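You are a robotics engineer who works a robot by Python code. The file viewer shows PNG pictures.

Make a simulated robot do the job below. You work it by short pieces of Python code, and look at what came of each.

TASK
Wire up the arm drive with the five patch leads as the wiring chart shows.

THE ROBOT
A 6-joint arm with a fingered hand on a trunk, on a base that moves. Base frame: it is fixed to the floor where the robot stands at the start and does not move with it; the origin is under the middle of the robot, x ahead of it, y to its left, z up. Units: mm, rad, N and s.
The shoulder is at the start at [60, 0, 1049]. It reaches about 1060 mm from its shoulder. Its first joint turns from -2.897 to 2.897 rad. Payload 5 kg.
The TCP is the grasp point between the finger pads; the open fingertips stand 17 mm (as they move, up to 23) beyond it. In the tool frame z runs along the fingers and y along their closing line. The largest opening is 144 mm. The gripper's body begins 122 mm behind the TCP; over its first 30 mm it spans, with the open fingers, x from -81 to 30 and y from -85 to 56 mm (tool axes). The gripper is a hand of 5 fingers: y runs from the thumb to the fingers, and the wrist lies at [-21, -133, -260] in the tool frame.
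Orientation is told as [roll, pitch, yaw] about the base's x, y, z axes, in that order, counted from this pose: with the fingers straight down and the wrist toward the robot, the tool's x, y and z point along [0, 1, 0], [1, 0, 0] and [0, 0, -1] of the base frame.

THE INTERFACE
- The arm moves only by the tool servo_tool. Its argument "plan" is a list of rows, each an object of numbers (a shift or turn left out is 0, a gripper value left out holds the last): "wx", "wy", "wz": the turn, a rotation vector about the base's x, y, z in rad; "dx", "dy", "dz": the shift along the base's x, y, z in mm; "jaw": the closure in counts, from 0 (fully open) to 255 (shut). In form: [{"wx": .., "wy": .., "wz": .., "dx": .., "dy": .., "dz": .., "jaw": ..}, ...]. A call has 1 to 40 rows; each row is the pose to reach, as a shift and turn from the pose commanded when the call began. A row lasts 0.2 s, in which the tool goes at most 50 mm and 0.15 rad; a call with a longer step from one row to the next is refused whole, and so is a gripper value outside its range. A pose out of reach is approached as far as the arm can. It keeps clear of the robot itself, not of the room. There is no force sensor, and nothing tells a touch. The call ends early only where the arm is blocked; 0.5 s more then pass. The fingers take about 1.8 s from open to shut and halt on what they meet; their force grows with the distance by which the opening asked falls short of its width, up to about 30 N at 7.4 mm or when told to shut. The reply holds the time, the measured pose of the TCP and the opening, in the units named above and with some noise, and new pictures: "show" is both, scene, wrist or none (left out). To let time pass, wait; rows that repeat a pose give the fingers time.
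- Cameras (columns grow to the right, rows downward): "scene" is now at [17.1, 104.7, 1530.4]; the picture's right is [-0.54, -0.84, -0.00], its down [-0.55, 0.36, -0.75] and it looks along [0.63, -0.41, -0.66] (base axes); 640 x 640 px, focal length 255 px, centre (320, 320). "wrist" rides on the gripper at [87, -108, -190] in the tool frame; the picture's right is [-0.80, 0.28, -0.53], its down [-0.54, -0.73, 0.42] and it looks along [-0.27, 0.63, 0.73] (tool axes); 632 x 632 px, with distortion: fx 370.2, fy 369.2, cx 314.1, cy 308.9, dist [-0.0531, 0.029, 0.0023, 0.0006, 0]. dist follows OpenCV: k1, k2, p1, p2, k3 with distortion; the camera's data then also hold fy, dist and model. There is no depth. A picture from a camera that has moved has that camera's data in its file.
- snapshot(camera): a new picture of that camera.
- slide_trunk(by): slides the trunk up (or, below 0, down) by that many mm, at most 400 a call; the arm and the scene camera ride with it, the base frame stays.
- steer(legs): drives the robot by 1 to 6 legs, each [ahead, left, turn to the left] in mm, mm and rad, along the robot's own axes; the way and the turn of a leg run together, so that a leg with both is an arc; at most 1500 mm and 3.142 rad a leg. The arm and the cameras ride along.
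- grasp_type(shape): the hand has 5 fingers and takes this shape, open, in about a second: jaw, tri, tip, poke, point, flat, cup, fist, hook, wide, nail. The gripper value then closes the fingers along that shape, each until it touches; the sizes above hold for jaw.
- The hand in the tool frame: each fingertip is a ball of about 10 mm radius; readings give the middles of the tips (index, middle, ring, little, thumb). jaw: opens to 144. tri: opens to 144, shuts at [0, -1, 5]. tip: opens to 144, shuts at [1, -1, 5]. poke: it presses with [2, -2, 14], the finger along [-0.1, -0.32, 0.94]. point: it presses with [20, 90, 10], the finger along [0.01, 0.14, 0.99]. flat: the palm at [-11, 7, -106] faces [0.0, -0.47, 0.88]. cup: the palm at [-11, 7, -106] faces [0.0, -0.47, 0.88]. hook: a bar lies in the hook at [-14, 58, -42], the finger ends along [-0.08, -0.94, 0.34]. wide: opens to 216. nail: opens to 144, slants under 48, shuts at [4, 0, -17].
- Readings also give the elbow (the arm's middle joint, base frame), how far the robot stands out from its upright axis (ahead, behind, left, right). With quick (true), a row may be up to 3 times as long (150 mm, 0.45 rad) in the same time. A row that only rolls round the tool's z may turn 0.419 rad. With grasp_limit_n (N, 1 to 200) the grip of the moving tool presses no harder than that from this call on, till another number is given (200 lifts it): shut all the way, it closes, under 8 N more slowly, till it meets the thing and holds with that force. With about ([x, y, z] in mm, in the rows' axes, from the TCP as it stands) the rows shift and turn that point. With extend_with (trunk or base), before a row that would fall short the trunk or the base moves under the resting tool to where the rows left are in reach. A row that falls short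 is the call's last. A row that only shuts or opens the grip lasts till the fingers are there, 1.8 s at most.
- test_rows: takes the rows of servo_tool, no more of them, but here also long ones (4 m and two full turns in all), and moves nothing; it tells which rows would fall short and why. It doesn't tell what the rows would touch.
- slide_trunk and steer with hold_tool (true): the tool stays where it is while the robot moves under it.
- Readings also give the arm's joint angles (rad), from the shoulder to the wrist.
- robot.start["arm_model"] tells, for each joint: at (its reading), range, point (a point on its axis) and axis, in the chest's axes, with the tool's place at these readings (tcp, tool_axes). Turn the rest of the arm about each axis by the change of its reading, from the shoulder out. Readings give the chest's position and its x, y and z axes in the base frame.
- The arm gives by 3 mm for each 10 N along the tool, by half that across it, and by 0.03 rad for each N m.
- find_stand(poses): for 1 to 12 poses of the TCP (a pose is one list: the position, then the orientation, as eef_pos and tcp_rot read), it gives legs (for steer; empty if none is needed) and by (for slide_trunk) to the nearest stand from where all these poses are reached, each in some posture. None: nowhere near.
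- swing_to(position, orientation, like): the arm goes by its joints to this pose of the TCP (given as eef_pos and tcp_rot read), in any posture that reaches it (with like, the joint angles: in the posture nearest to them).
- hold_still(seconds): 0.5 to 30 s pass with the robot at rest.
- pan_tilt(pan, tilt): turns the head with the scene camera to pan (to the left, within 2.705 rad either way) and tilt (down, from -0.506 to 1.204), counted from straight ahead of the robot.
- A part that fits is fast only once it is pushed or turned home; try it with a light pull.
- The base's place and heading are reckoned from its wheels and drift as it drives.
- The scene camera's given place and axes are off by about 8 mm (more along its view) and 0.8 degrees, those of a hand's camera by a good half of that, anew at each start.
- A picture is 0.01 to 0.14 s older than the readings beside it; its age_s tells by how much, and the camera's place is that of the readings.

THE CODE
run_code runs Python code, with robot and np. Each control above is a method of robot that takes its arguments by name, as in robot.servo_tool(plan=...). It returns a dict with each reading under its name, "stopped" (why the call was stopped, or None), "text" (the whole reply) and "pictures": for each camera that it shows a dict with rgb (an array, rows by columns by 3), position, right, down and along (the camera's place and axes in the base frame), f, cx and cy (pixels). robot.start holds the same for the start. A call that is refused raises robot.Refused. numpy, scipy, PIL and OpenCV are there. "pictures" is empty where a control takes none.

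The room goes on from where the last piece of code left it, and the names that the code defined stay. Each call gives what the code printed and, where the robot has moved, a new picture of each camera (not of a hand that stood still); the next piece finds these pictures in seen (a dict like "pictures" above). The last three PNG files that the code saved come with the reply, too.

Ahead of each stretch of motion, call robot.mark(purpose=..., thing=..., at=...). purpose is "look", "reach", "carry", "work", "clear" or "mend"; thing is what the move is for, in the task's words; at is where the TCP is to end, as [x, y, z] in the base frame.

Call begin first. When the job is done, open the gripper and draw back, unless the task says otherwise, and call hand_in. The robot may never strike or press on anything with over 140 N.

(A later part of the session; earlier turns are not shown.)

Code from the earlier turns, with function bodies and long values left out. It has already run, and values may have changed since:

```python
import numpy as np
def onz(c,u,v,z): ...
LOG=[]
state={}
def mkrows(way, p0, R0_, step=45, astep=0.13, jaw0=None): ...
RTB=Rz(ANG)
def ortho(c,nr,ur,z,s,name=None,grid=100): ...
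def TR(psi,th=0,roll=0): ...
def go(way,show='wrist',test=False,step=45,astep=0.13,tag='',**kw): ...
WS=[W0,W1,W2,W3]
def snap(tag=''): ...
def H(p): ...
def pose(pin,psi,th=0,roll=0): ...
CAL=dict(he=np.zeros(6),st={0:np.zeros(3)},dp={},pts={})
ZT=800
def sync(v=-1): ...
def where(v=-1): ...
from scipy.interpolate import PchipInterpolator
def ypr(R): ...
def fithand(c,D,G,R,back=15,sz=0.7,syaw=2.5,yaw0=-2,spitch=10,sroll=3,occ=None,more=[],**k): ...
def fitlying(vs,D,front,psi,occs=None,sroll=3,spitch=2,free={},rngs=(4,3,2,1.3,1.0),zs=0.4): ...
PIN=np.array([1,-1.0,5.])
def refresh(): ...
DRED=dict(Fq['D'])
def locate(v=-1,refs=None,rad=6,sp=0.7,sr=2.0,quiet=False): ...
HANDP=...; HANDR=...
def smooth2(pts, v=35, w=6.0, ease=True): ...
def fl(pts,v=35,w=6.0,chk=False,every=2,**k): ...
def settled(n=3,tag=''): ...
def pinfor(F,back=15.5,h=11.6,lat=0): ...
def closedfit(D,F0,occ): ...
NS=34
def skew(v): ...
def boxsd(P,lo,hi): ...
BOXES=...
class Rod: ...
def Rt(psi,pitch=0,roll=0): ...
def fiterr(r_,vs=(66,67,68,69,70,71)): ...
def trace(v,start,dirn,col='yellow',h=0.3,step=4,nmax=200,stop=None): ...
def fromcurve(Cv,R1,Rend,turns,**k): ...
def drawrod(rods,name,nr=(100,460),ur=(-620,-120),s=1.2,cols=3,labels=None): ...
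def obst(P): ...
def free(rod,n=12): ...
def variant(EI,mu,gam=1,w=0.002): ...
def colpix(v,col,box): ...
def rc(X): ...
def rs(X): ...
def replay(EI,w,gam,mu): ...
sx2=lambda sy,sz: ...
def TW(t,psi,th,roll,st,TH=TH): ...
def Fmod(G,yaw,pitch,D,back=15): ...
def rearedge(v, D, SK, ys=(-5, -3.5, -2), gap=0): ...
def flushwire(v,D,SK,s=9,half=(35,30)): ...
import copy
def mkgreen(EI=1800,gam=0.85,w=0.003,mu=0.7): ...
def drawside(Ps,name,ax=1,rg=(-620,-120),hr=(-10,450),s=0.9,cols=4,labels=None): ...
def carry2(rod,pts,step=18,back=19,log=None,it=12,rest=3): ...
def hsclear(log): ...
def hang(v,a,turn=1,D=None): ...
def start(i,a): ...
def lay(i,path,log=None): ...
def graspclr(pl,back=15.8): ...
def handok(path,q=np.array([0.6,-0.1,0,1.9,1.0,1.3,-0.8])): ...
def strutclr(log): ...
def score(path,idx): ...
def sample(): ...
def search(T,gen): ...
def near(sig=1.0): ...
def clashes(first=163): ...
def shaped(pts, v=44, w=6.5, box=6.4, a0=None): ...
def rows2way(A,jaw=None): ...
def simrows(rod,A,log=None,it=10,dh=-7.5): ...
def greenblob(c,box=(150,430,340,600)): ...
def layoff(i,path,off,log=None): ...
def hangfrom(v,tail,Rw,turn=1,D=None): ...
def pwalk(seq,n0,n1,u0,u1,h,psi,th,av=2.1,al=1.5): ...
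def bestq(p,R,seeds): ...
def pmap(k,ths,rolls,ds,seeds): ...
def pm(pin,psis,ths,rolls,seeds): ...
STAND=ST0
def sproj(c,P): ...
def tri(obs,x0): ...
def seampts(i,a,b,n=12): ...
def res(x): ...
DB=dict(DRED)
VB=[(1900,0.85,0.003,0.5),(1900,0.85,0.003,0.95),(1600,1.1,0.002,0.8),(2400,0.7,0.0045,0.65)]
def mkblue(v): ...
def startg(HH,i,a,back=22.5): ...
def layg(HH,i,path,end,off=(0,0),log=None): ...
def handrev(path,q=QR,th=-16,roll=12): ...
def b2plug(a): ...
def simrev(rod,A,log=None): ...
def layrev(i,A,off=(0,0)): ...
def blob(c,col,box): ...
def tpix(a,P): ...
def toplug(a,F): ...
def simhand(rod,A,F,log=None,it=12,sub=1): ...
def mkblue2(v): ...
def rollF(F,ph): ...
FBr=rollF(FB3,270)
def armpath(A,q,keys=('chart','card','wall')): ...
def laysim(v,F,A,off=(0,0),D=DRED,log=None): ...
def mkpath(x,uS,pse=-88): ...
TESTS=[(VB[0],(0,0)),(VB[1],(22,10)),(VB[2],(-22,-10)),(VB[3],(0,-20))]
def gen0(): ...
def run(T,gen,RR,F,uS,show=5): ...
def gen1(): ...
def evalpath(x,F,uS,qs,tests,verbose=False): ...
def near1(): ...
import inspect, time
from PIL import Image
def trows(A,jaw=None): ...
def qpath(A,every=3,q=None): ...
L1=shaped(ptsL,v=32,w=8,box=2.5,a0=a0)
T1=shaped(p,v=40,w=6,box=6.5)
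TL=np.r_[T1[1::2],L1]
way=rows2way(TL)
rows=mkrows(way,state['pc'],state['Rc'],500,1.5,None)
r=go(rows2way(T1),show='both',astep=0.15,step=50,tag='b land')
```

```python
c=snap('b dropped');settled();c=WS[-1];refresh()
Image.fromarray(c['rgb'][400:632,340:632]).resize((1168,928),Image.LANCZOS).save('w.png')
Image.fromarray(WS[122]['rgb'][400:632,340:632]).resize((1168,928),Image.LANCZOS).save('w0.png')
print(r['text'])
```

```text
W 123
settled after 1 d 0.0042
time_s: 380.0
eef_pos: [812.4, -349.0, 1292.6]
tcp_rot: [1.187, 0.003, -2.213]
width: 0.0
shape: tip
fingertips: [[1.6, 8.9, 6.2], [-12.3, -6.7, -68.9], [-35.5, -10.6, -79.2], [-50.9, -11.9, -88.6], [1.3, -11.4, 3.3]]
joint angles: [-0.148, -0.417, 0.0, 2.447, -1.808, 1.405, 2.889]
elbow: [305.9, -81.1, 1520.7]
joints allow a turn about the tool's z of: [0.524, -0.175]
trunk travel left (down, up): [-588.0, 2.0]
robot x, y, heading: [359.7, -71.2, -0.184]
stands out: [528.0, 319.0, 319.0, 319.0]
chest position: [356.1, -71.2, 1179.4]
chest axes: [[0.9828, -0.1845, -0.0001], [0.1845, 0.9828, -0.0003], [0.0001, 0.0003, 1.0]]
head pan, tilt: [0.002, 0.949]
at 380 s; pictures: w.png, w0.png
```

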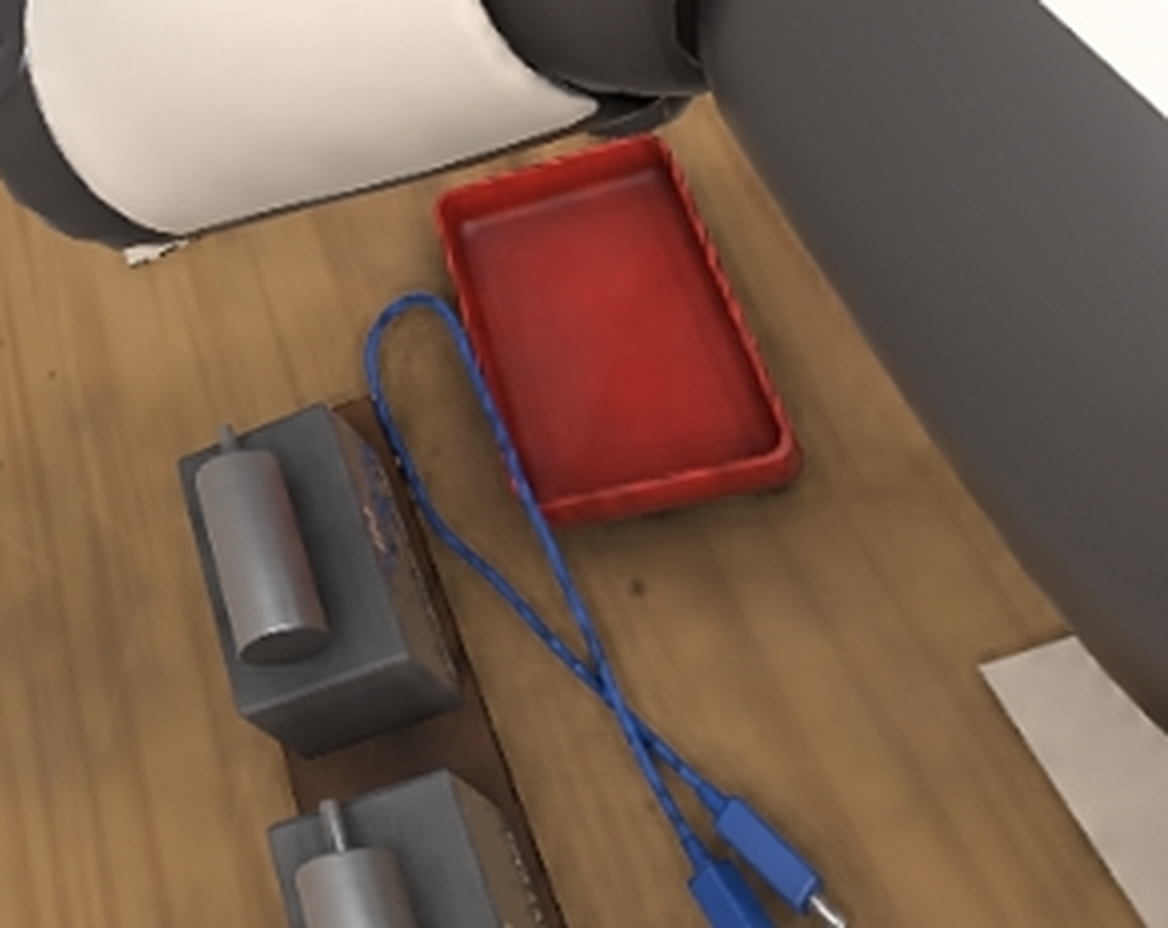

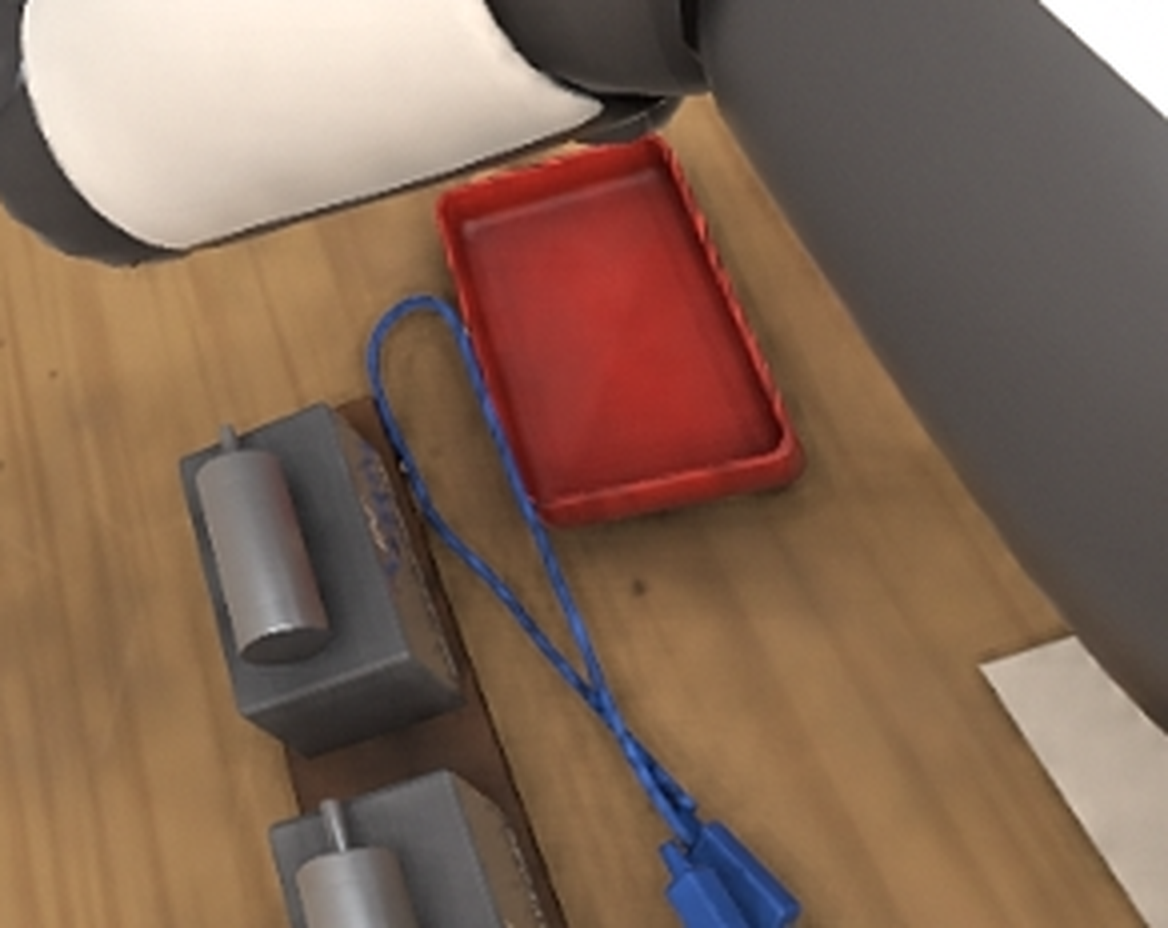

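```python
locate(123,refs=[94,95,116,117],sp=2,sr=4,rad=8)
c=WS[123];ortho(c,(180,440),(-820,-480),ZT+3,3.2,'o.png',50)
for nm,uv in dict(p1rear=(340+728/4,400+808/4),p1front=(340+805/4,400+892/4),p1tip=(340+840/4,400+922/4),p2rear=(340+705/4,400+872/4)).items(): print(nm,H(onz(c,*uv,ZT+7)).round(1))
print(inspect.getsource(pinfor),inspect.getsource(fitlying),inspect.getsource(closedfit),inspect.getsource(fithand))
```

```text
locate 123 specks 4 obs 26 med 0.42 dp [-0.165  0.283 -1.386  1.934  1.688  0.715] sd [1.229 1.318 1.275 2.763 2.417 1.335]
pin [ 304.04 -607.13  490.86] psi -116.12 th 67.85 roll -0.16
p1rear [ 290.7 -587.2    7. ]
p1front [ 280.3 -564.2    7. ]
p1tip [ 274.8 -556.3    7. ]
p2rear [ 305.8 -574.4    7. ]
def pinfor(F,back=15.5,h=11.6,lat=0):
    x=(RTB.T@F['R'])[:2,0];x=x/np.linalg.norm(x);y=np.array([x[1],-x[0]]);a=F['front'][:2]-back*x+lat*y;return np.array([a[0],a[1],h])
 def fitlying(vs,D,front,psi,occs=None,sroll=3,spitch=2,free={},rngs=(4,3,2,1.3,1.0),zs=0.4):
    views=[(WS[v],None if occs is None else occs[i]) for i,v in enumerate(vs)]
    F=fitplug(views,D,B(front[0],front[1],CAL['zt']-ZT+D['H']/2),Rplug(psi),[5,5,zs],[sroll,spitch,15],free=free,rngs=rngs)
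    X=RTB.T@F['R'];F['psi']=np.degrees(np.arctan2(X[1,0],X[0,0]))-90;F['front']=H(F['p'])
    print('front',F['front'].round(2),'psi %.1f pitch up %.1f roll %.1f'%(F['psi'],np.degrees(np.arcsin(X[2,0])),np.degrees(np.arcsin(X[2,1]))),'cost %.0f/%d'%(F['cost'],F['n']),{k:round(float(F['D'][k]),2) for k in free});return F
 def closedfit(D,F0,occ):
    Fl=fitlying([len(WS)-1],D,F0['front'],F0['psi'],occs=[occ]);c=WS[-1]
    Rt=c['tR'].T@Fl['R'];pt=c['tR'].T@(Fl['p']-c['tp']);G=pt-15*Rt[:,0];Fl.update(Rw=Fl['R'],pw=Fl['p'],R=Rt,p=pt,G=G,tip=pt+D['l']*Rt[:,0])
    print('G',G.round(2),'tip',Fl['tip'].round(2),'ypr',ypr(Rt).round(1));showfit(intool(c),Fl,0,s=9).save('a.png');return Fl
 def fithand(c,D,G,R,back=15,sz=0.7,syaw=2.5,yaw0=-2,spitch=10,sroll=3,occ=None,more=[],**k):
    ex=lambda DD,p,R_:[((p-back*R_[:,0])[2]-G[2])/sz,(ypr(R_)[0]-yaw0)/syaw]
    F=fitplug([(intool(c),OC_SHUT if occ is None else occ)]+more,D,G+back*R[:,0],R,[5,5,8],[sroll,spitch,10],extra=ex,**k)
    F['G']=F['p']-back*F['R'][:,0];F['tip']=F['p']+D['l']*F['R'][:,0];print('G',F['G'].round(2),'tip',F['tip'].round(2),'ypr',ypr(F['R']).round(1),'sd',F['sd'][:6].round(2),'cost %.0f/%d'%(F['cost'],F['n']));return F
at 380 s; pictures: o.png
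```

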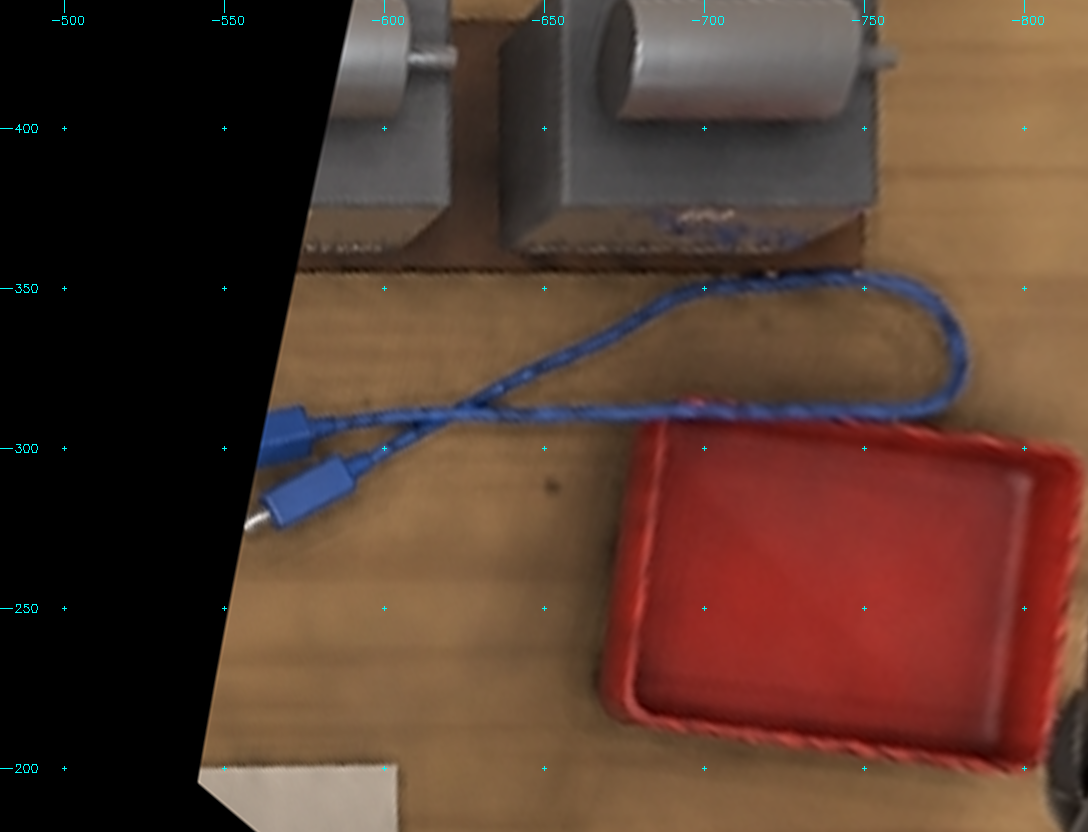

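```python
seedsA=[[0.3,0.6,0,2.0,0.3,1.0,-1.2],[0.3,0.7,0,2.0,1.2,0.6,-1.8],[0.3,0.6,0,2.0,-0.5,1.0,0]]
print('plug2');pm((303,-564,12),[-20,-5,10,25],[8,20,30,40],[0,8],seedsA)
print('plug1');pm((286,-578,12),[-5,10,24,39],[8,20,30,40],[0,8],seedsA)
print(HANDP.shape,[ (i,HANDP[6*i].round().tolist(),HANDP[6*i+5].round().tolist(),HANDR[6*i].round(),HANDR[6*i+5].round()) for i in range(len(HANDP)//6)])
```

```text
plug2
 roll  0 th   8  -20: -41ch(16) q6 0.5 |   -5: -46ch(16) q6 0.6 |   10: -17ch(16) q6 0.6 |   25:  -0un( 8) q6 0.7
 roll  0 th  20  -20: -33ch(16) q6 0.7 |   -5:  -2ch(16) q6 0.7 |   10:  -1un( 8) q6 0.8 |   25: -10un( 8) q6 1.0
 roll  0 th  30  -20:   0ch(16) q6 0.8 |   -5:   4un( 5) q6 0.9 |   10:  -6un( 8) q6 1.0 |   25: -11un( 8) q6 1.1
 roll  0 th  40  -20:   2tr( 6) q6 1.0 |   -5:   0tr( 7) q6 1.1 |   10: -15un( 8) q6 1.2 |   25: -20un( 9) q6 1.3
 roll  8 th   8  -20: -29ch(16) q6 0.3 |   -5: -19ch(16) q6 0.4 |   10:  -4un( 8) q6 0.5 |   25:  -9un( 8) q6 0.6
 roll  8 th  20  -20: -21ch(16) q6 0.5 |   -5:  -5un( 5) q6 0.6 |   10: -16un( 8) q6 0.8 |   25: -16un( 8) q6 0.9
 roll  8 th  30  -20:   3un( 5) q6 0.7 |   -5:  -5un( 5) q6 0.8 |   10: -15un( 8) q6 1.0 |   25: -18un( 9) q6 1.1
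 roll  8 th  40  -20:   1tr( 6) q6 0.9 |   -5:  -7un( 8) q6 1.0 |   10: -16un( 8) q6 1.2 |   25: -30un( 9) q6 1.4
plug1
 roll  0 th   8   -5: -31ch(16) q6 0.6 |   10:  -6ch(16) q6 0.6 |   24:   9un( 8) q6 0.8 |   39:   2un( 8) q6 0.9
 roll  0 th  20   -5:  10tr( 6) q6 0.7 |   10:  13tr( 6) q6 0.8 |   24:  -5un( 8) q6 1.0 |   39:  -3un( 8) q6 1.1
 roll  0 th  30   -5:  -5tr( 6) q6 0.9 |   10:  -1tr( 6) q6 1.0 |   24: -10un( 8) q6 1.2 |   39: -13un( 8) q6 1.3
 roll  0 th  40   -5: -11tr( 6) q6 1.1 |   10:  -5tr( 6) q6 1.2 |   24: -15un( 8) q6 1.4 |   39: -31un( 9) q6 1.5
 roll  8 th   8   -5: -29ch(16) q6 0.4 |   10:  -2ch(16) q6 0.5 |   24:   1un( 8) q6 0.7 |   39: -10un( 8) q6 0.8
 roll  8 th  20   -5:   7tr( 6) q6 0.6 |   10:   1un( 8) q6 0.8 |   24: -16un( 8) q6 0.9 |   39: -14un( 8) q6 1.1
 roll  8 th  30   -5:  -7tr( 6) q6 0.9 |   10: -12un( 8) q6 1.0 |   24: -15un( 8) q6 1.1 |   39: -18un( 9) q6 1.3
 roll  8 th  40   -5: -10tr( 6) q6 1.1 |   10: -16un( 8) q6 1.2 |   24: -20un( 9) q6 1.4 |   39: -30un( 9) q6 1.5
(84, 3) [(0, [0.0, -20.0, 4.0], [2.0, -36.0, -22.0], np.float64(11.0), np.float64(14.0)), (1, [2.0, -36.0, -22.0], [0.0, -55.0, -62.0], np.float64(14.0), np.float64(16.0)), (2, [0.0, -55.0, -62.0], [0.0, -62.0, -130.0], np.float64(18.0), np.float64(31.0)), (3, [1.0, 19.0, 6.0], [4.0, 28.0, -15.0], np.float64(10.0), np.float64(11.0)), (4, [4.0, 28.0, -15.0], [10.0, 40.0, -42.0], np.float64(11.0), np.float64(12.0)), (5, [10.0, 40.0, -42.0], [19.0, 42.0, -92.0], np.float64(12.0), np.float64(15.0)), (6, [-5.0, 28.0, -48.0], [-58.0, 16.0, -58.0], np.float64(13.0), np.float64(13.0)), (7, [-10.0, 0.0, -58.0], [-54.0, -15.0, -76.0], np.float64(12.0), np.float64(12.0)), (8, [15.0, 40.0, -105.0], [-65.0, 38.0, -110.0], np.float64(17.0), np.float64(17.0)), (9, [5.0, 0.0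, -150.0], [-52.0, 0.0, -150.0], np.float64(32.0), np.float64(32.0)), (10, [5.0, -55.0, -170.0], [-52.0, -55.0, -170.0], np.float64(32.0), np.float64(32.0)), (11, [-21.0, -60.0, -163.0], [-21.0, -133.0, -260.0], np.float64(45.0), np.float64(52.0)), (12, [87.0, -108.0, -190.0], [87.0, -123.0, -205.0], np.float64(24.0), np.float64(24.0)), (13, [87.0, -108.0, -190.0], [20.0, -110.0, -225.0], np.float64(8.0), np.float64(8.0))]
at 380 s; pictures: none, as the robot has not moved
```

```python
for k,v in list(globals().items()):
    if isinstance(v,dict) and 'G' in v and 'R' in v:
        try: print(k,np.round(v['G'],1),ypr(v['R']).round(0),{a:round(float(v['D'][a]),1) for a in('L','W','H')} if 'D' in v else '')
        except Exception as e: print(k,e)
for i,c in enumerate(WS):
    if any(s in c['tag'] for s in('close','grip','pinch')):
        r=c['r'];X=RTB.T@c['tR'];ft=np.array(r['fingertips']);print(i,c['tag'],H(c['tp']+c['tR']@PIN).round(1),'th %.0f roll %.1f'%(np.degrees(np.arcsin(X[2,0])),np.degrees(np.arcsin(X[2,1]))),'w',r['width'],r['shape'],ft[[0,4]].tolist(),'tip h',[round(H(c['tp']+c['tR']@f)[2],1) for f in ft[[0,4]]])
print(DRED,DB)
```

```text
F19 [ 1.1 -2.9 13. ] [-11.   7.  10.] {'L': 27.2, 'W': 12.1, 'H': 12.1}
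F20 [ 1.  -2.9 12.9] [-8.  8.  8.] {'L': 27.2, 'W': 12.1, 'H': 12.1}
F21 [ 2.  -2.5 12.9] [-3.  7.  6.] {'L': 27.2, 'W': 12.1, 'H': 12.1}
F22 [ 1.6 -3.4 12.7] [-1.  9.  9.] {'L': 27.2, 'W': 12.1, 'H': 12.1}
F23 [ 1.1 -2.6 12.9] [-5.  8. 10.] {'L': 27.2, 'W': 12.1, 'H': 12.1}
F24 [ 1.9 -1.  16.5] [-3.  6.  5.] {'L': 28.0, 'W': 12.6, 'H': 12.6}
F25 [-0.5 -2.1 16.5] [-8.  6.  8.] {'L': 28.0, 'W': 12.6, 'H': 12.6}
F26 [ 1.6 -3.3 13.8] [-3.  6.  5.] {'L': 28.0, 'W': 12.6, 'H': 12.6}
F27 [ 0.8 -3.  14. ] [-5.  6.  4.] {'L': 28.0, 'W': 12.6, 'H': 12.6}
F28 [-0.5 -2.  14. ] [-6.  7.  5.] {'L': 28.0, 'W': 12.6, 'H': 12.6}
FB [ 1.8  0.2 12.4] [-2.  8.  2.] {'L': 28.0, 'W': 12.6, 'H': 12.6}
FB2 [ 4.   0.2 14. ] [8. 7. 9.] {'L': 27.4, 'W': 12.0, 'H': 12.0}
FB3 [ 3.5 -0.7 13.7] [2. 8. 8.] {'L': 27.4, 'W': 12.0, 'H': 12.0}
F4 [-0.1  1.8 13.8] [-1.  4.  2.] {'L': 25.0, 'W': 15.5, 'H': 12.2}
FY [ 0.3  2.2 11.8] [-3.  8.  1.] {'L': 25.0, 'W': 15.5, 'H': 12.2}
FY2 [ 0.6  2.3 12. ] [-3.  8.  3.] {'L': 25.0, 'W': 15.5, 'H': 12.2}
FS [-0.8  2.  13.2] [-0.  8. -4.] {'L': 25.0, 'W': 12.2, 'H': 15.5}
FS2 [ 0.4  2.3 13.2] [-1.  8. -6.] {'L': 25.0, 'W': 12.2, 'H': 15.5}
FS3 [-1.   1.1 13.3] [-1.  4.  6.] {'L': 25.0, 'W': 12.2, 'H': 15.5}
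F_ [ 3.9  0.3 14.2] [ 8.  7. 10.] {'L': 27.4, 'W': 12.0, 'H': 12.0}
FY3 [ 1.5  1.6 12. ] [-8.  9.  0.] {'L': 25.0, 'W': 15.5, 'H': 12.2}
FY4 [ 1.5  1.6 12.1] [-9.  9. -5.] {'L': 25.0, 'W': 15.5, 'H': 12.2}
Fm [-0.3 -1.  12.6] [-1.  7. -0.] {'L': 25.0, 'W': 15.5, 'H': 12.2}
FG [ 3.6  0.5 13.2] [-6.  7.  0.] {'L': 25.0, 'W': 15.5, 'H': 12.2}
FGh [-0.4 -0.8 12.7] [-0.  7.  2.] {'L': 25.0, 'W': 15.5, 'H': 12.2}
FG2 [ 5.4  0.7 13.1] [5. 6. 0.] {'L': 25.0, 'W': 15.5, 'H': 12.2}
FG3 [ 3.2  0.3 13.1] [-4.  8. -2.] {'L': 25.0, 'W': 15.5, 'H': 12.2}
FG4 [ 4.1 -0.2 13.1] [-1.  7. -1.] {'L': 25.0, 'W': 15.5, 'H': 12.2}
FG5 [ 3.8  0.3 13.1] [-2.  7. -1.] {'L': 25.0, 'W': 15.5, 'H': 12.2}
FB1 [ 0.9 -0.3 14. ] [-5. 15.  3.] {'L': 27.4, 'W': 12.0, 'H': 12.0}
Traceback (most recent call last):
  File "code280", line 6, in <module>
    if any(s in c['tag'] for s in('close','grip','pinch')):
       ~~~^^^^^^^^^^^^^^^^^^^^^^^^^^^^^^^^^^^^^^^^^^^^^^^^
  File "code280", line 6, in <genexpr>
    if any(s in c['tag'] for s in('close','grip','pinch')):
                ~^^^^^^^
KeyError: 'tag'
at 380 s; pictures: none, as the robot has not moved
```

```python
for i,c in enumerate(WS):
    r=c.get('r') or {}
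    if 'fingertips' not in r: continue
    pin=H(c['tp']+c['tR']@PIN)
    if pin[2]>16: continue
    X=RTB.T@c['tR'];ft=np.array(r['fingertips']);print(i,c.get('tag'),pin.round(1),'th %.0f roll %.1f'%(np.degrees(np.arcsin(X[2,0])),np.degrees(np.arcsin(X[2,1]))),'w',r['width'],r['shape'],ft[[0,4]].tolist(),'tip h',[float(round(H(c['tp']+c['tR']@f)[2],1)) for f in ft[[0,4]]])
print(DRED,DB,CAL['zt']-ZT)
print(sorted({(float(r['width']),r['shape'],str(np.array(r['fingertips'])[[0,4]].tolist())) for t,r in LOG if 'fingertips' in r and r['width']>15})[::3])
```

```text
7 redA down [ 142.8 -861.    -5.4] th 9 roll 1.0 w 25.4 nail [[3.5, 22.2, -16.8], [2.2, -23.5, -17.0]] tip h [16.9, 16.1]
8 redA shut [ 142.4 -860.8   -4.4] th 9 roll 0.5 w 8.6 nail [[4.6, 12.8, -16.8], [3.4, -15.5, -18.1]] tip h [17.8, 18.7]
9 redA lift [ 143.2 -860.8   15.1] th 9 roll 0.2 w 6.7 nail [[4.6, 12.4, -16.7], [3.0, -14.8, -18.1]] tip h [37.1, 38.2]
14 red setdown [298.8 -87.4  -2.4] th 8 roll -0.1 w 5.8 nail [[3.6, 12.1, -15.1], [4.5, -14.6, -17.8]] tip h [17.9, 20.7]
18 red down2 [311.6 -94.6  12.4] th 8 roll 0.0 w 26.5 tip [[0.8, 23.5, 6.2], [0.2, -24.6, 3.6]] tip h [11.2, 13.7]
19 red shut2 [311.  -94.   13.2] th 8 roll -0.1 w 9.7 tip [[1.3, 14.3, 6.1], [0.2, -21.0, 5.1]] tip h [12.1, 13.0]
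46 redB down [ 231.1 -297.6   12.6] th 8 roll 0.1 w 19.9 tip [[0.7, 20.1, 5.7], [0.5, -21.5, 3.6]] tip h [11.9, 13.9]
47 close red B [ 229.8 -297.5   11.8] th 8 roll -0.1 w 8.5 tip [[1.7, 14.1, 5.2], [0.4, -14.5, 3.6]] tip h [11.7, 13.2]
55 yel1 close [ 276.4 -480.9   13.1] th 8 roll -0.1 w 5.8 tip [[0.5, 16.5, 7.0], [0.8, -17.4, 4.6]] tip h [11.0, 13.5]
65 yel2 slide [ 271.3 -422.6   14. ] th 9 roll -0.1 w 31.7 tip [[1.1, 26.2, 5.7], [-0.2, -27.5, 4.3]] tip h [13.3, 14.6]
72 yel2 close side [ 284.5 -417.3   14.8] th 8 roll -8.1 w 12.9 tip [[1.9, 14.8, 5.6], [-0.2, -14.5, 3.8]] tip h [12.1, 17.7]
76 yel2 close side2 [ 208.7 -434.7   14. ] th 8 roll 10.8 w 12.6 tip [[1.9, 12.9, 5.4], [-0.1, -14.8, 3.0]] tip h [16.3, 13.2]
82 y2 close [ 269.2 -368.6   11.9] th 8 roll 0.1 w 21.1 tip [[1.4, 15.6, 3.8], [0.2, -15.2, 2.3]] tip h [13.2, 14.4]
83 y2 close2 [ 266.1 -369.1   11.4] th 8 roll 0.3 w 20.5 tip [[0.4, 16.4, 4.0], [0.2, -13.2, 1.8]] tip h [12.5, 14.4]
93 g1 close [ 500.8 -230.3   12.8] th 8 roll 0.0 w 9.0 tip [[1.8, 13.2, 6.5], [-0.1, -17.2, 3.6]] tip h [11.4, 14.0]
103 g2 close [ 271.3 -480.    12.1] th 8 roll -0.2 w 12.8 tip [[3.0, 14.1, 4.7], [-0.3, -16.1, 4.4]] tip h [12.7, 12.6]
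114 b1 close [ 551.5 -801.6   15.2] th -17 roll -3.8 w 7.1 tip [[1.2, 12.4, 6.7], [0.9, -14.1, 3.0]] tip h [12.6, 17.9]
115 b1 close2 [ 553.  -800.2   13.9] th -17 roll -1.7 w 9.1 tip [[1.0, 15.7, 6.3], [0.6, -12.5, 3.6]] tip h [12.2, 15.7]
118 b1 close3 [ 546.  -710.5   13.1] th 15 roll -0.2 w 6.9 tip [[0.7, 13.3, 6.4], [-1.8, -14.0, 4.3]] tip h [11.6, 13.1]
{'L': np.float64(27.986614305934634), 'W': 12.55, 'H': 12.55, 'r': np.float64(0.9259757640993932), 'd': 5.2, 'l': 8.7, 'c': 1.0, 'b0': np.float64(8.355643038071944), 'b1': np.float64(5.150481953394905), 'bl': np.float64(9.707855860264154)} {'L': 27.4, 'W': 12.0, 'H': 12.0, 'r': np.float64(0.9259757640993932), 'd': 5.2, 'l': 9.1, 'c': 1.0, 'b0': np.float64(8.355643038071944), 'b1': np.float64(5.150481953394905), 'bl': 8.6} -1.6896704362064838
[(17.7, 'tip', '[[1.4, 16.2, 3.7], [-0.3, -15.6, 3.2]]'), (18.3, 'tip', '[[1.4, 17.0, 4.3], [-2.3, -13.4, 3.5]]'), (19.0, 'tip', '[[1.1, 19.5, 6.0], [-0.4, -20.8, 4.2]]'), (20.0, 'tip', '[[0.5, 19.4, 5.9], [0.3, -16.5, 3.6]]'), (21.1, 'tip', '[[1.4, 15.6, 3.8], [0.2, -15.2, 2.3]]'), (23.7, 'tip', '[[0.2, 23.0, 6.0], [-0.2, -23.0, 4.0]]'), (23.9, 'tip', '[[-0.5, 24.3, 6.1], [-1.3, -24.3, 5.3]]'), (24.4, 'nail', '[[4.2, 21.9, -16.2], [2.2, -23.5, -17.0]]'), (24.8, 'tip', '[[0.5, 19.4, 5.9], [0.6, -20.2, 2.2]]'), (25.8, 'tip', '[[2.0, 24.4, 6.2], [-0.1, -25.8, 3.6]]'), (26.4, 'tip', '[[0.8, 22.7, 5.2], [0.7, -24.8, 4.6]]'), (28.5, 'tip', '[[1.3, 23.6, 5.1], [-0.2, -25.2, 3.8]]'), (30.6, 'tip', '[[1.1, 26.2, 5.7], [0.8, -27.1, 4.6]]'), (31.6, 'tip', '[[1.1, 26.2, 5.7], [-0.2, -28.5, 4.1]]'), (32.8, 'tip', '[[1.3, 25.4, 4.6], [0.2, -25.7, 3.5]]'), (36.0, 'tip', '[[0.3, 27.0, 6.1], [-0.2, -28.2, 3.5]]'), (140.0, 'nail', '[[-0.6, 75.2, 5.3], [-0.2, -83.1, 2.7]]')]
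at 380 s; pictures: none, as the robot has not moved
```

```python
STAND0=STAND
def allclr(pin,ps,th,roll,seeds):
    q,e,o,m_=bestq(*pose(pin,ps,th,roll),seeds)
    return ' '.join('%s%3.0f(%d)'%(k[:2],v[0],v[1]) for k,v in o.items() if v[0]<35)+(' !%.0f'%e if e>1 else '')+' q '+str(q.round(1)[[0,1,3,4,5,6]].tolist())
sB=[[-0.3,0.6,0,2.0,-1.1,1.0,2.4]]
for us in(-416,-560,-680):
    STAND=(-197,us,0.002,1179);print('stand',us)
    for ps in(0,10,20):
        for th in(8,15): print('  P',ps,th,allclr((303,-564,12),ps,th,0,seedsA))
    for ps in(14,24): print('  Q',ps,10,allclr((286.8,-578.8,12),ps,10,0,seedsA))
    for nm,u in dict(OA=-418,OB=-458,EM=-559,SM=-679).items():
        for th in(8,15): print('  ',nm,th,allclr((326,u,48),-90,th,0,sB),'|',allclr((346,u,48),-90,th,0,sB))
STAND=STAND0
print(BOXES)
```

```text
stand -416
  P 0 8 ch-40(16) un  3(5) q [0.6, 0.6, 2.3, 1.9, 0.6, -2.7]
  P 0 15 ch-10(16) un  3(5) tr 27(6) q [0.7, 0.6, 2.2, 1.6, 0.7, -2.4]
  P 10 8 ch-17(16) un  4(5) q [0.6, 0.6, 2.2, 1.6, 0.6, -2.6]
  P 10 15 ch  4(16) un  0(8) tr 34(6) q [0.7, 0.7, 2.2, 1.3, 0.7, -2.4]
  P 20 8 ch -1(16) un  3(8) q [0.6, 0.6, 2.2, 1.3, 0.7, -2.5]
  P 20 15 ch 21(16) un -9(8) q [0.7, 0.7, 2.1, 1.1, 0.8, -2.3]
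  Q 14 10 ch  8(16) un 14(8) tr 29(6) q [0.7, 0.6, 2.2, 1.3, 0.7, -2.5]
  Q 24 10 ch 15(12) un  4(8) q [0.7, 0.7, 2.1, 1.1, 0.8, -2.4]
   OA 8 un 22(4) q [-0.3, 0.5, 2.2, -1.2, 1.0, 2.5] | un  2(3) q [-0.3, 0.6, 2.1, -1.2, 1.0, 2.5]
   OA 15 ch 12(16) un 23(3) q [-0.3, 0.5, 2.3, -1.4, 0.9, 2.8] | ch 30(16) un  3(3) q [-0.3, 0.5, 2.2, -1.4, 0.9, 2.7]
   OB 8 un 22(3) q [-0.2, 0.5, 2.2, -1.3, 0.9, 2.5] | un  3(3) q [-0.2, 0.6, 2.1, -1.3, 0.9, 2.5]
   OB 15 ch 12(16) un 23(3) q [-0.2, 0.5, 2.3, -1.5, 0.8, 2.8] | ch 30(16) un  3(3) q [-0.2, 0.5, 2.2, -1.5, 0.9, 2.7]
   EM 8 un 22(4) q [0.0, 0.5, 2.2, -1.5, 0.8, 2.5] | un  2(3) q [0.0, 0.5, 2.2, -1.4, 0.8, 2.5]
   EM 15 ch 12(16) un 23(3) q [0.0, 0.5, 2.3, -1.7, 0.7, 2.8] | ch 31(16) un  3(3) q [0.0, 0.5, 2.3, -1.6, 0.7, 2.8]
   SM 8 un 22(4) tr 12(3) q [0.3, 0.5, 2.2, -1.6, 0.7, 2.4] | un  2(3) tr 27(0) q [0.3, 0.6, 2.1, -1.6, 0.7, 2.4]
   SM 15 ch 12(16) un 23(3) tr 12(0) q [0.3, 0.5, 2.2, -1.9, 0.6, 2.8] | ch 30(16) un  3(3) tr 27(0) q [0.3, 0.5, 2.2, -1.8, 0.6, 2.7]
stand -560
  P 0 8 ch-34(16) un  3(5) q [0.2, 0.5, 2.5, -0.3, -0.6, 0.5]
  P 0 15 ch -3(16) un  3(5) tr 27(6) q [0.3, 0.5, 2.4, 2.2, 0.7, -2.7]
  P 10 8 ch-11(16) un  4(5) q [0.3, 0.5, 2.4, -0.7, -0.6, 0.6]
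  P 10 15 ch 18(16) un  0(8) tr 34(6) q [0.3, 0.6, 2.4, 1.9, 0.7, -2.6]
  P 20 8 ch 12(16) un  3(8) q [0.3, 0.5, 2.4, 1.9, 0.6, -2.7]
  P 20 15 ch 34(12) un -9(8) q [0.4, 0.6, 2.3, 1.6, 0.7, -2.5]
  Q 14 10 ch 16(12) un 14(8) tr 29(6) q [0.4, 0.5, 2.4, 1.9, 0.6, -2.7]
  Q 24 10 ch 15(12) un  4(8) q [0.4, 0.6, 2.3, 1.6, 0.7, -2.6]
   OA 8 un 22(4) q [-0.6, 0.6, 2.0, -1.1, 1.2, 2.5] | un  2(3) q [-0.6, 0.7, 1.9, -1.1, 1.2, 2.4]
   OA 15 ch 11(16) un 23(3) q [-0.6, 0.6, 2.0, -1.2, 1.1, 2.7] | ch 27(16) un  3(3) q [-0.6, 0.6, 2.0, -1.2, 1.1, 2.6]
   OB 8 un 22(3) q [-0.5, 0.6, 2.0, -1.1, 1.1, 2.5] | un  3(3) q [-0.5, 0.6, 2.0, -1.1, 1.1, 2.4]
   OB 15 ch 11(16) un 23(3) q [-0.6, 0.6, 2.1, -1.2, 1.0, 2.7] | ch 28(16) un  3(3) q [-0.5, 0.6, 2.1, -1.2, 1.0, 2.7]
   EM 8 un 22(4) q [-0.3, 0.5, 2.2, -1.2, 1.0, 2.5] | un  2(3) q [-0.3, 0.6, 2.1, -1.2, 1.0, 2.5]
   EM 15 ch 12(16) un 23(3) q [-0.3, 0.5, 2.2, -1.4, 0.9, 2.8] | ch 30(16) un  3(3) q [-0.3, 0.5, 2.2, -1.4, 0.9, 2.7]
   SM 8 un 22(4) tr 12(3) q [-0.0, 0.5, 2.2, -1.4, 0.8, 2.5] | un  2(3) tr 27(0) q [-0.0, 0.5, 2.2, -1.4, 0.8, 2.5]
   SM 15 ch 12(16) un 23(3) tr 12(0) q [-0.0, 0.5, 2.3, -1.6, 0.8, 2.8] | ch 31(16) un  3(3) tr 27(0) q [-0.0, 0.5, 2.3, -1.6, 0.8, 2.8]
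stand -680
  P 0 8 ch-30(16) un  3(5) q [-0.2, 0.5, 2.5, 0.1, -0.6, 0.4]
  P 0 15 ch  1(16) un  3(5) tr 27(6) q [-0.1, 0.5, 2.5, -0.1, -0.6, 0.6]
  P 10 8 ch -6(16) un  4(5) q [-0.1, 0.5, 2.4, -0.2, -0.6, 0.5]
  P 10 15 ch 25(16) un  0(8) tr 34(6) q [-0.0, 0.5, 2.4, 2.4, 0.6, -2.7]
  P 20 8 ch 16(16) un  3(8) q [-0.0, 0.5, 2.4, 2.3, 0.6, -2.8]
  P 20 15 ch 34(12) un -9(8) q [0.0, 0.6, 2.4, 2.0, 0.6, -2.6]
  Q 14 10 ch 16(12) un 14(8) tr 29(6) q [-0.0, 0.5, 2.5, 2.4, 0.6, -2.9]
  Q 24 10 ch 15(12) un  4(8) q [0.0, 0.5, 2.4, 2.1, 0.6, -2.8]
   OA 8 ch 34(16) un 22(4) q [-0.8, 0.8, 1.7, -1.0, 1.4, 2.4] | un  2(3) q [-0.7, 0.8, 1.6, -1.0, 1.4, 2.3]
   OA 15 ch  9(16) un 23(3) q [-0.8, 0.8, 1.8, -1.0, 1.3, 2.6] | ch 22(16) un  3(3) q [-0.8, 0.8, 1.7, -1.1, 1.3, 2.5]
   OB 8 un 22(3) q [-0.7, 0.7, 1.8, -1.0, 1.3, 2.4] | un  3(3) q [-0.7, 0.8, 1.7, -1.0, 1.3, 2.4]
   OB 15 ch 10(16) un 23(3) q [-0.8, 0.7, 1.9, -1.1, 1.2, 2.6] | ch 24(16) un  3(3) q [-0.7, 0.7, 1.8, -1.1, 1.2, 2.6]
   EM 8 un 22(4) q [-0.6, 0.6, 2.0, -1.1, 1.1, 2.5] | un  2(3) q [-0.5, 0.7, 1.9, -1.1, 1.1, 2.4]
   EM 15 ch 11(16) un 23(3) q [-0.6, 0.6, 2.1, -1.2, 1.1, 2.7] | ch 28(16) un  3(3) q [-0.6, 0.6, 2.0, -1.2, 1.1, 2.7]
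   SM 8 un 22(4) tr 12(3) q [-0.3, 0.5, 2.2, -1.2, 1.0, 2.5] | un  2(3) tr 27(0) q [-0.3, 0.6, 2.1, -1.2, 1.0, 2.5]
   SM 15 ch 12(16) un 23(3) tr 12(0) q [-0.3, 0.5, 2.2, -1.4, 0.9, 2.8] | ch 30(16) un  3(3) tr 27(0) q [-0.3, 0.5, 2.2, -1.4, 0.9, 2.7]
[(array([ 359.6, -484. ,  -50. ]), array([425., -50.,  72.])), (array([ 359.6, -724. ,  -50. ]), array([ 425., -484.,   70.])), (array([ 372., -712.,  -50.]), array([ 412., -526.,  103.])), (array([ 353.5, -745. ,  -50. ]), array([431. , -35. ,  10.3])), (array([   0., -607.,  -50.]), array([ 199. , -186. ,    1.3])), (array([ 205., -805.,  -50.]), array([ 312., -665.,   28.])), (array([  655., -1500.,   -50.]), array([ 900.,  200., 2000.]))]
at 380 s; pictures: none, as the robot has not moved
```

```python
def o2t(x,y,nr=440,ur=-480,s=3.2): return np.array([nr-y/s,ur-x/s])
pl_=np.array([o2t(*p) for p in[(335,424),(400,416),(470,412),(560,413),(660,412),(780,412),(880,412),(930,405),(955,385),(961,350),(948,312),(915,287),(860,277),(780,283),(700,290),(660,307),(600,345),(530,378),(470,408),(410,440),(378,455)]])
Ls=np.r_[0,np.cumsum(np.linalg.norm(np.diff(pl_,axis=0),axis=1))];print(Ls[-1])
def rodfrom(pl,hs,psi1,psi2,v,turn=1,roll1=0,D=DRED,h1=4.6):
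    P3=np.c_[pl,hs];Ls=np.r_[0,np.cumsum(np.linalg.norm(np.diff(P3,axis=0),axis=1))];f=PchipInterpolator(Ls/Ls[-1],P3);X=f(np.linspace(0,1,NS+1));d=np.diff(X,axis=0);d/=np.linalg.norm(d,axis=1)[:,None]
    rod=Rod(X[0],Rt(psi1,0,roll1),turn,*v[:3],D,v[3]);R=[]
    for x in d:
        y=np.cross([0,0,1],x);y/=np.linalg.norm(y);R.append(np.c_[x,y,np.cross(x,y)])
    R.append(Rt(psi2));rod.R=np.array(R);rod.terms(rod.R,False);rod.anch=(rod.P.copy(),np.full(len(rod.P),0.05));rod.solve(15);rod.solve(15);return rod
hs=np.array([4.6,6,9,8,5,3,2,1,1,1,1,1,1,1,1,1,1,1,0.5,2,4.6])
rods0=[rodfrom(pl_,hs,10,24,v) for v in VB]
for r_ in rods0: print(r_.plug())
drawrod([r_.P for r_ in rods0],'a.png',nr=(150,450),ur=(-830,-380),s=1.3,cols=2)
```

```text
413.72479032027917
[ 281.4 -560.4    4.9   25.     1.7   -0. ]
[ 281.9 -562.3    5.1   25.2    2.2   -0. ]
[ 282.  -562.2    4.6   24.9    1.1   -0. ]
[ 281.3 -560.6    5.4   25.5    2.9    0. ]
at 380 s; pictures: a.png
```

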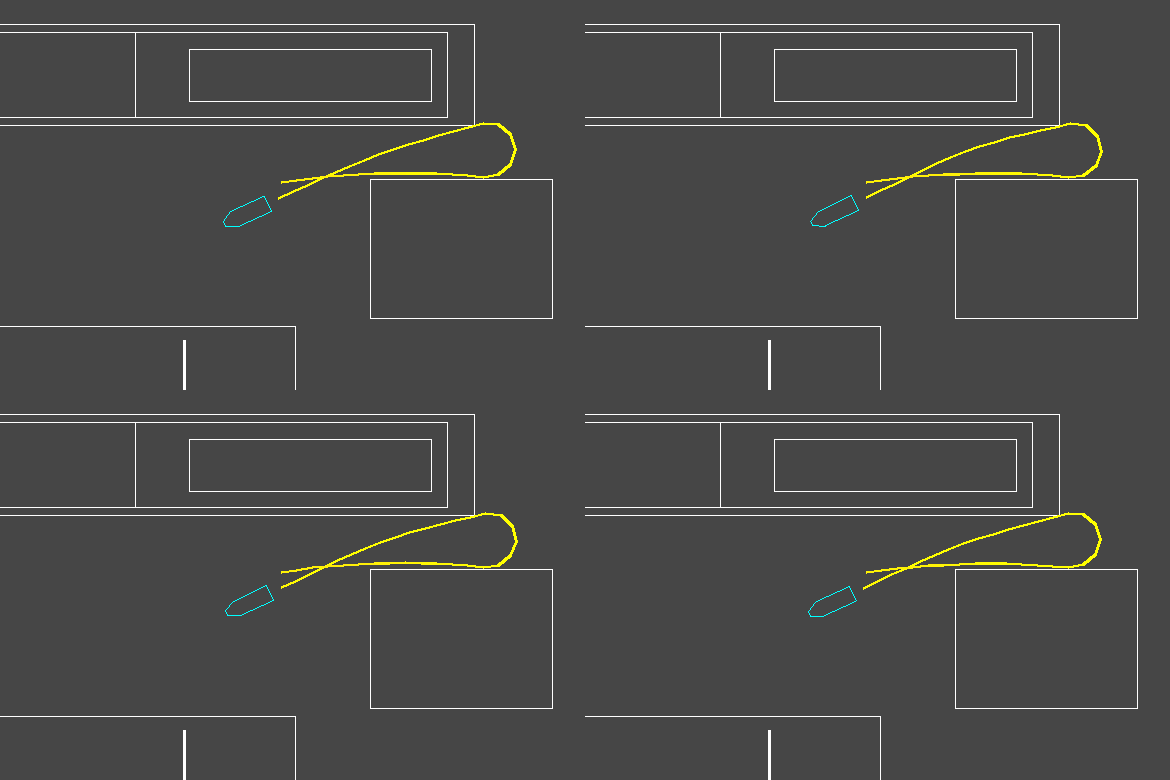

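```python
def Fnom(th,roll=0,G=(1.5,-0.5,13.0)):
    R=RTB.T@TR(0,th,0);Rw=Rt(0,0,roll);Rr=R.T@Rw;return dict(R=Rr,p=np.array(G)+15*Rr[:,0])
F15=Fnom(14)
aP=[303.2,-564,12,10,14,0]
print(toplug(aP,F15)[0].round(1),rods0[0].x0.round(1))
def simpath(rod0,a0,pts,F,log=None):
    A=shaped(pts,v=32,w=8,box=2.0,a0=a0);r_=copy.deepcopy(rod0);return simhand(r_,np.r_[[a0],A,[A[-1]+[18,0,0,0,0,0]]],F,log,it=10),A
paths={'a':[(303,-564,60,10,14,0),(310,-560,150,0,12,0),(330,-500,160,-45,10,0),(325,-440,120,-80,10,0),(315,-418,60,-88,12,0),(326,-418,48,-88,14,0)],
'b':[(303,-564,60,10,14,0),(300,-560,200,0,12,0),(300,-480,260,-45,10,0),(320,-420,180,-80,10,0),(315,-418,70,-88,12,0),(326,-418,48,-88,14,0)],
'c':[(303,-564,60,10,14,0),(310,-550,150,0,12,0),(330,-400,170,-30,10,0),(325,-300,140,-70,10,0),(315,-380,70,-88,12,0),(326,-418,48,-88,14,0)],
'd':[(303,-564,60,10,14,0),(300,-600,200,0,12,0),(300,-600,330,-45,25,0),(320,-480,260,-90,15,0),(315,-425,80,-88,12,0),(326,-418,48,-88,14,0)]}
out=[];lab=[]
for k,p in paths.items():
    for i in(0,2,3):
        r_,A=simpath(rods0[i],aP,p,F15);out.append(r_.P);lab.append(k+' '+str(r_.plug().round()))
drawrod(out,'a.png',nr=(150,450),ur=(-830,-380),s=0.95,cols=3,labels=lab)
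```

```text
[ 307.2 -583.9    4.4] [ 307.5 -584.7    4.6]
at 380 s; pictures: a.png
```

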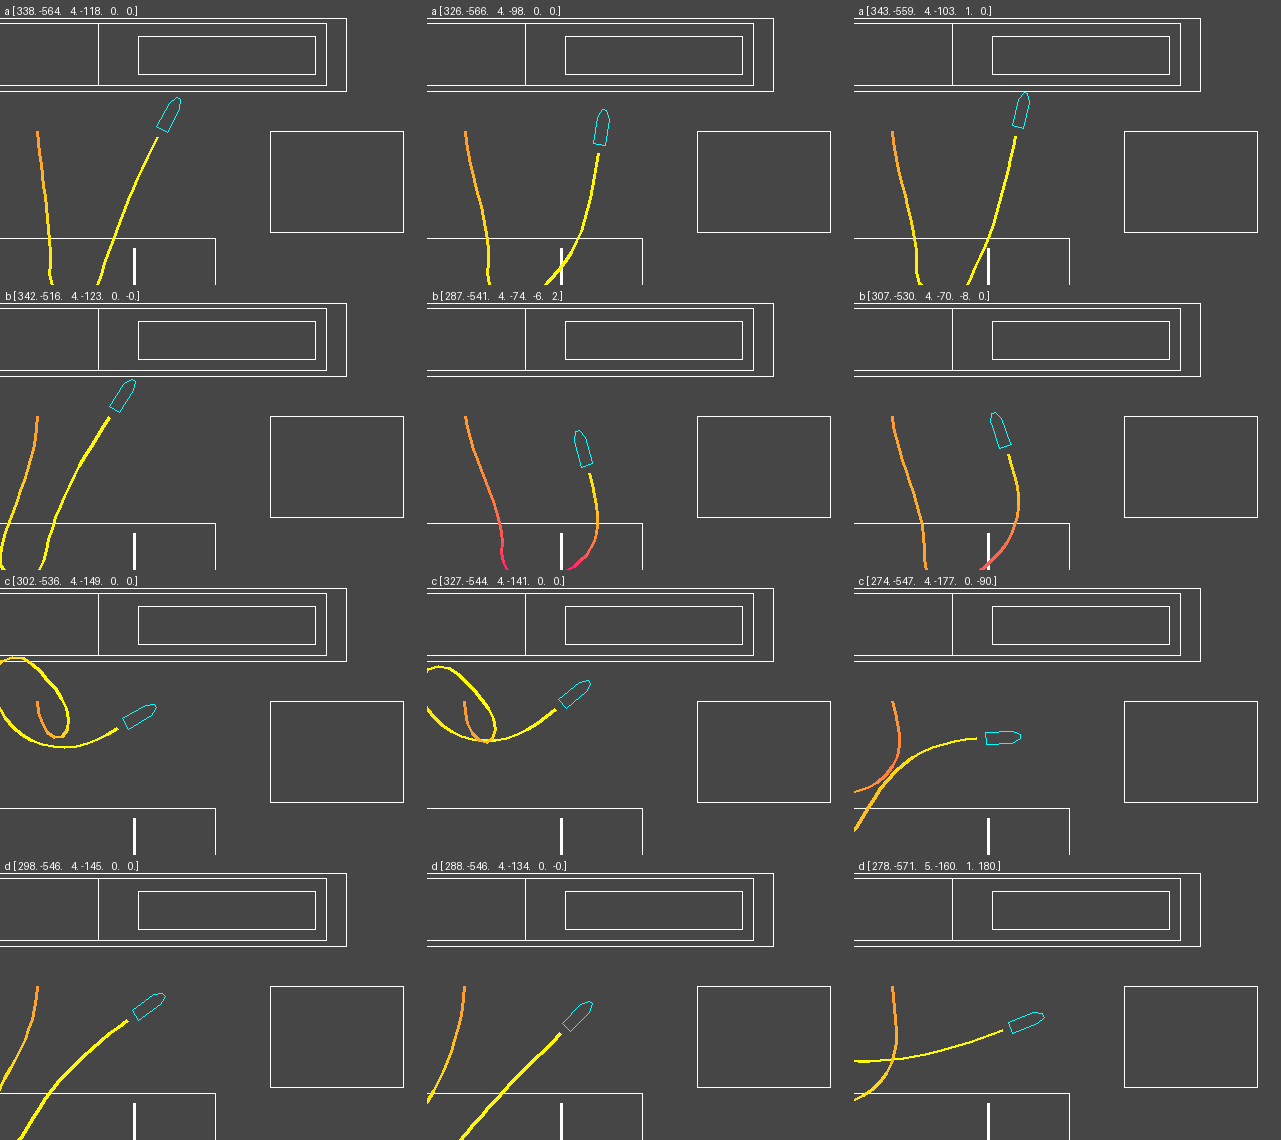

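```python
for pin in[(303,-547,12),(296,-563,12),(290,-590,12)]:
    print(pin)
    for roll in(0,-5):
        for th in((24,30,36) if pin[1]>-550 else (10,15,22)):
            print(' r',roll,'th',th,' | '.join('%d: '%ps+allclr(pin,ps,th,roll,seedsA[:2]).split(' q')[0] for ps in(-5,3,10,18)))
sync(123)
p=[(320,-590,430,-90,50,0,240),(322,-570,330,-40,36,0,222),(305,-555,200,0,32,0,206),(300,-547,55,4,30,0,206)]
fl(p,v=40,w=7,chk=True);go(smooth2(p,40,7),test=True,astep=0.15)
```

```text
(303, -547, 12)
 r 0 th 24 -5: ch -3(16) un  4(5) tr 27(6) | 3: ch  8(16) un  2(5) tr 31(6) | 10: ch 21(16) un -2(8) | 18: ch 31(16) un -8(8)
 r 0 th 30 -5: ch 16(16) un  4(5) tr 22(6) | 3: ch 27(16) un -1(8) tr 26(6) | 10: ch 35(16) un -6(8) tr 26(7) | 18: un-15(8) tr 27(7)
 r 0 th 36 -5: ch 34(12) un  5(5) tr 19(6) | 3: un -6(8) tr 18(7) | 10: un-15(8) tr 17(7) | 18: un-15(8) tr 19(7)
 r -5 th 24 -5: ch -7(16) un  9(4) tr 28(6) | 3: ch  9(16) un  7(4) tr 30(6) | 10: ch 21(16) un  6(5) tr 34(7) | 18: ch 30(16) un -5(8) tr 34(7)
 r -5 th 30 -5: ch 14(16) un  9(4) tr 22(6) | 3: ch 27(12) un  7(5) tr 24(6) | 10: ch 31(12) un -2(8) tr 25(7) | 18: un -8(8) tr 25(7)
 r -5 th 36 -5: ch 24(12) un 10(4) tr 19(6) | 3: ch 29(12) un  4(8) tr 17(7) | 10: un-10(8) tr 16(7) | 18: un-16(8) tr 16(7)
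(296, -563, 12)
 r 0 th 10 -5: ch-41(16) un 10(5) tr 33(6) | 3: ch-26(16) un 10(5) | 10: ch-11(16) un 10(5) | 18: ch  0(16) un  6(8)
 r 0 th 15 -5: ch-22(16) un 10(5) tr 26(6) | 3: ch -5(16) un  9(5) tr 28(6) | 10: ch  3(16) un  7(8) tr 32(6) | 18: ch 16(16) un -2(8)
 r 0 th 22 -5: ch  6(16) un 11(5) tr 16(6) | 3: ch 17(16) un  9(5) tr 18(6) | 10: ch 27(16) un  6(8) tr 23(6) | 18: ch 34(12) un -7(8) tr 30(7)
 r -5 th 10 -5: ch-39(11) un 15(4) tr 34(6) | 3: ch-24(16) un 15(4) | 10: ch-10(16) un 15(4) | 18: ch  4(16) un 13(8)
 r -5 th 15 -5: ch-22(16) un 15(4) tr 27(6) | 3: ch -6(16) un 15(4) tr 28(6) | 10: ch  8(16) un 15(4) tr 30(6) | 18: ch 17(12) un  6(8)
 r -5 th 22 -5: ch  2(16) un 16(4) tr 17(6) | 3: ch 18(12) un 14(4) tr 18(6) | 10: ch 20(12) un 13(5) tr 21(6) | 18: ch 23(12) un  2(8) tr 28(7)
(290, -590, 12)
 r 0 th 10 -5: ch-16(16) un 16(5) tr 21(6) | 3: ch -1(16) un 16(5) tr 22(6) | 10: ch 11(16) un 16(8) tr 23(6) | 18: ch 18(12) un  7(8) tr 27(6)
 r 0 th 15 -5: ch  4(16) un 16(5) tr 15(6) | 3: ch 18(16) un 15(5) tr 15(6) | 10: ch 22(12) un 13(8) tr 16(6) | 18: ch 22(12) un  2(8) tr 21(6)
 r 0 th 22 -5: ch 24(12) un 17(5) tr  5(6) | 3: ch 24(12) un 15(5) tr  5(6) | 10: ch 25(12) un 12(8) tr  7(6) | 18: ch 32(12) un -1(8) tr 14(6)
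 r -5 th 10 -5: ch-17(11) un 21(4) tr 22(6) | 3: ch  2(16) un 21(4) tr 23(6) | 10: ch 11(12) un 21(4) tr 23(6) | 18: ch  9(12) un 17(8) tr 26(6)
 r -5 th 15 -5: ch  3(16) un 21(4) tr 16(6) | 3: ch 13(12) un 21(4) tr 16(6) | 10: ch 11(12) un 21(4) tr 16(6) | 18: ch 12(12) un 12(8) tr 19(6)
 r -5 th 22 -5: ch 14(12) un 22(4) tr  7(6) | 3: ch 13(12) un 20(4) tr  7(6) | 10: ch 14(12) un 19(5) tr  7(6) | 18: ch 23(12) un  8(8) tr 11(6)
24 rows
0 [ 305. -606.  487.] [-0.13 -0.44  0.    2.46 -1.78  1.35  2.86] err 0 {}
2 [ 313. -599.  465.] [-0.03 -0.51  0.    2.48 -1.62  1.08  2.71] err 0 {}
4 [ 319. -592.  439.] [ 0.12 -0.54  0.    2.5  -1.41  0.76  2.47] err 0 {}
6 [ 321. -586.  414.] [ 0.29 -0.55  0.    2.52 -1.1   0.43  2.11] err 0 {}
8 [ 321. -581.  390.] [ 0.46 -0.5   0.    2.5  -0.13  0.22  1.02] err 0 {}
10 [ 322. -576.  365.] [ 0.59 -0.39  0.    2.47  0.83  0.36 -0.26] err 0 {}
12 [ 322. -571.  336.] [ 0.68 -0.25  0.    2.41  1.02  0.57 -0.8 ] err 0 {}
14 [ 319. -566.  300.] [ 0.75 -0.08  0.    2.33  1.01  0.8  -1.19] err 0 {}
16 [ 312. -561.  258.] [ 0.78  0.12  0.    2.22  0.9   1.   -1.49] err 0 {}
18 [ 306. -556.  207.] [ 0.77  0.28  0.    2.16  0.86  1.07 -1.7 ] err 0 {}
20 [ 302. -551.  140.] [ 0.76  0.43  0.    2.16  0.95  1.02 -1.88] err 0 {'chart': '24(12)'}
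22 [ 300. -548.   68.] [ 0.75  0.6   0.    2.13  1.09  0.96 -2.07] err 0 {'chart': '7(12)', 'units': '22(4)'}
23 [ 300. -547.   55.] [ 0.75  0.64  0.    2.12  1.12  0.95 -2.1 ] err 0 {'chart': '14(12)', 'units': '16(8)'}
24 every row is in reach
fingertips at the last pose, as now bent (base frame): [[831.0, -290.0, 855.0], [814.0, -340.0, 916.0], [807.0, -365.0, 914.0], [804.0, -383.0, 913.0], [816.0, -292.0, 856.0]]
at 380 s; pictures: scene, wrist
```

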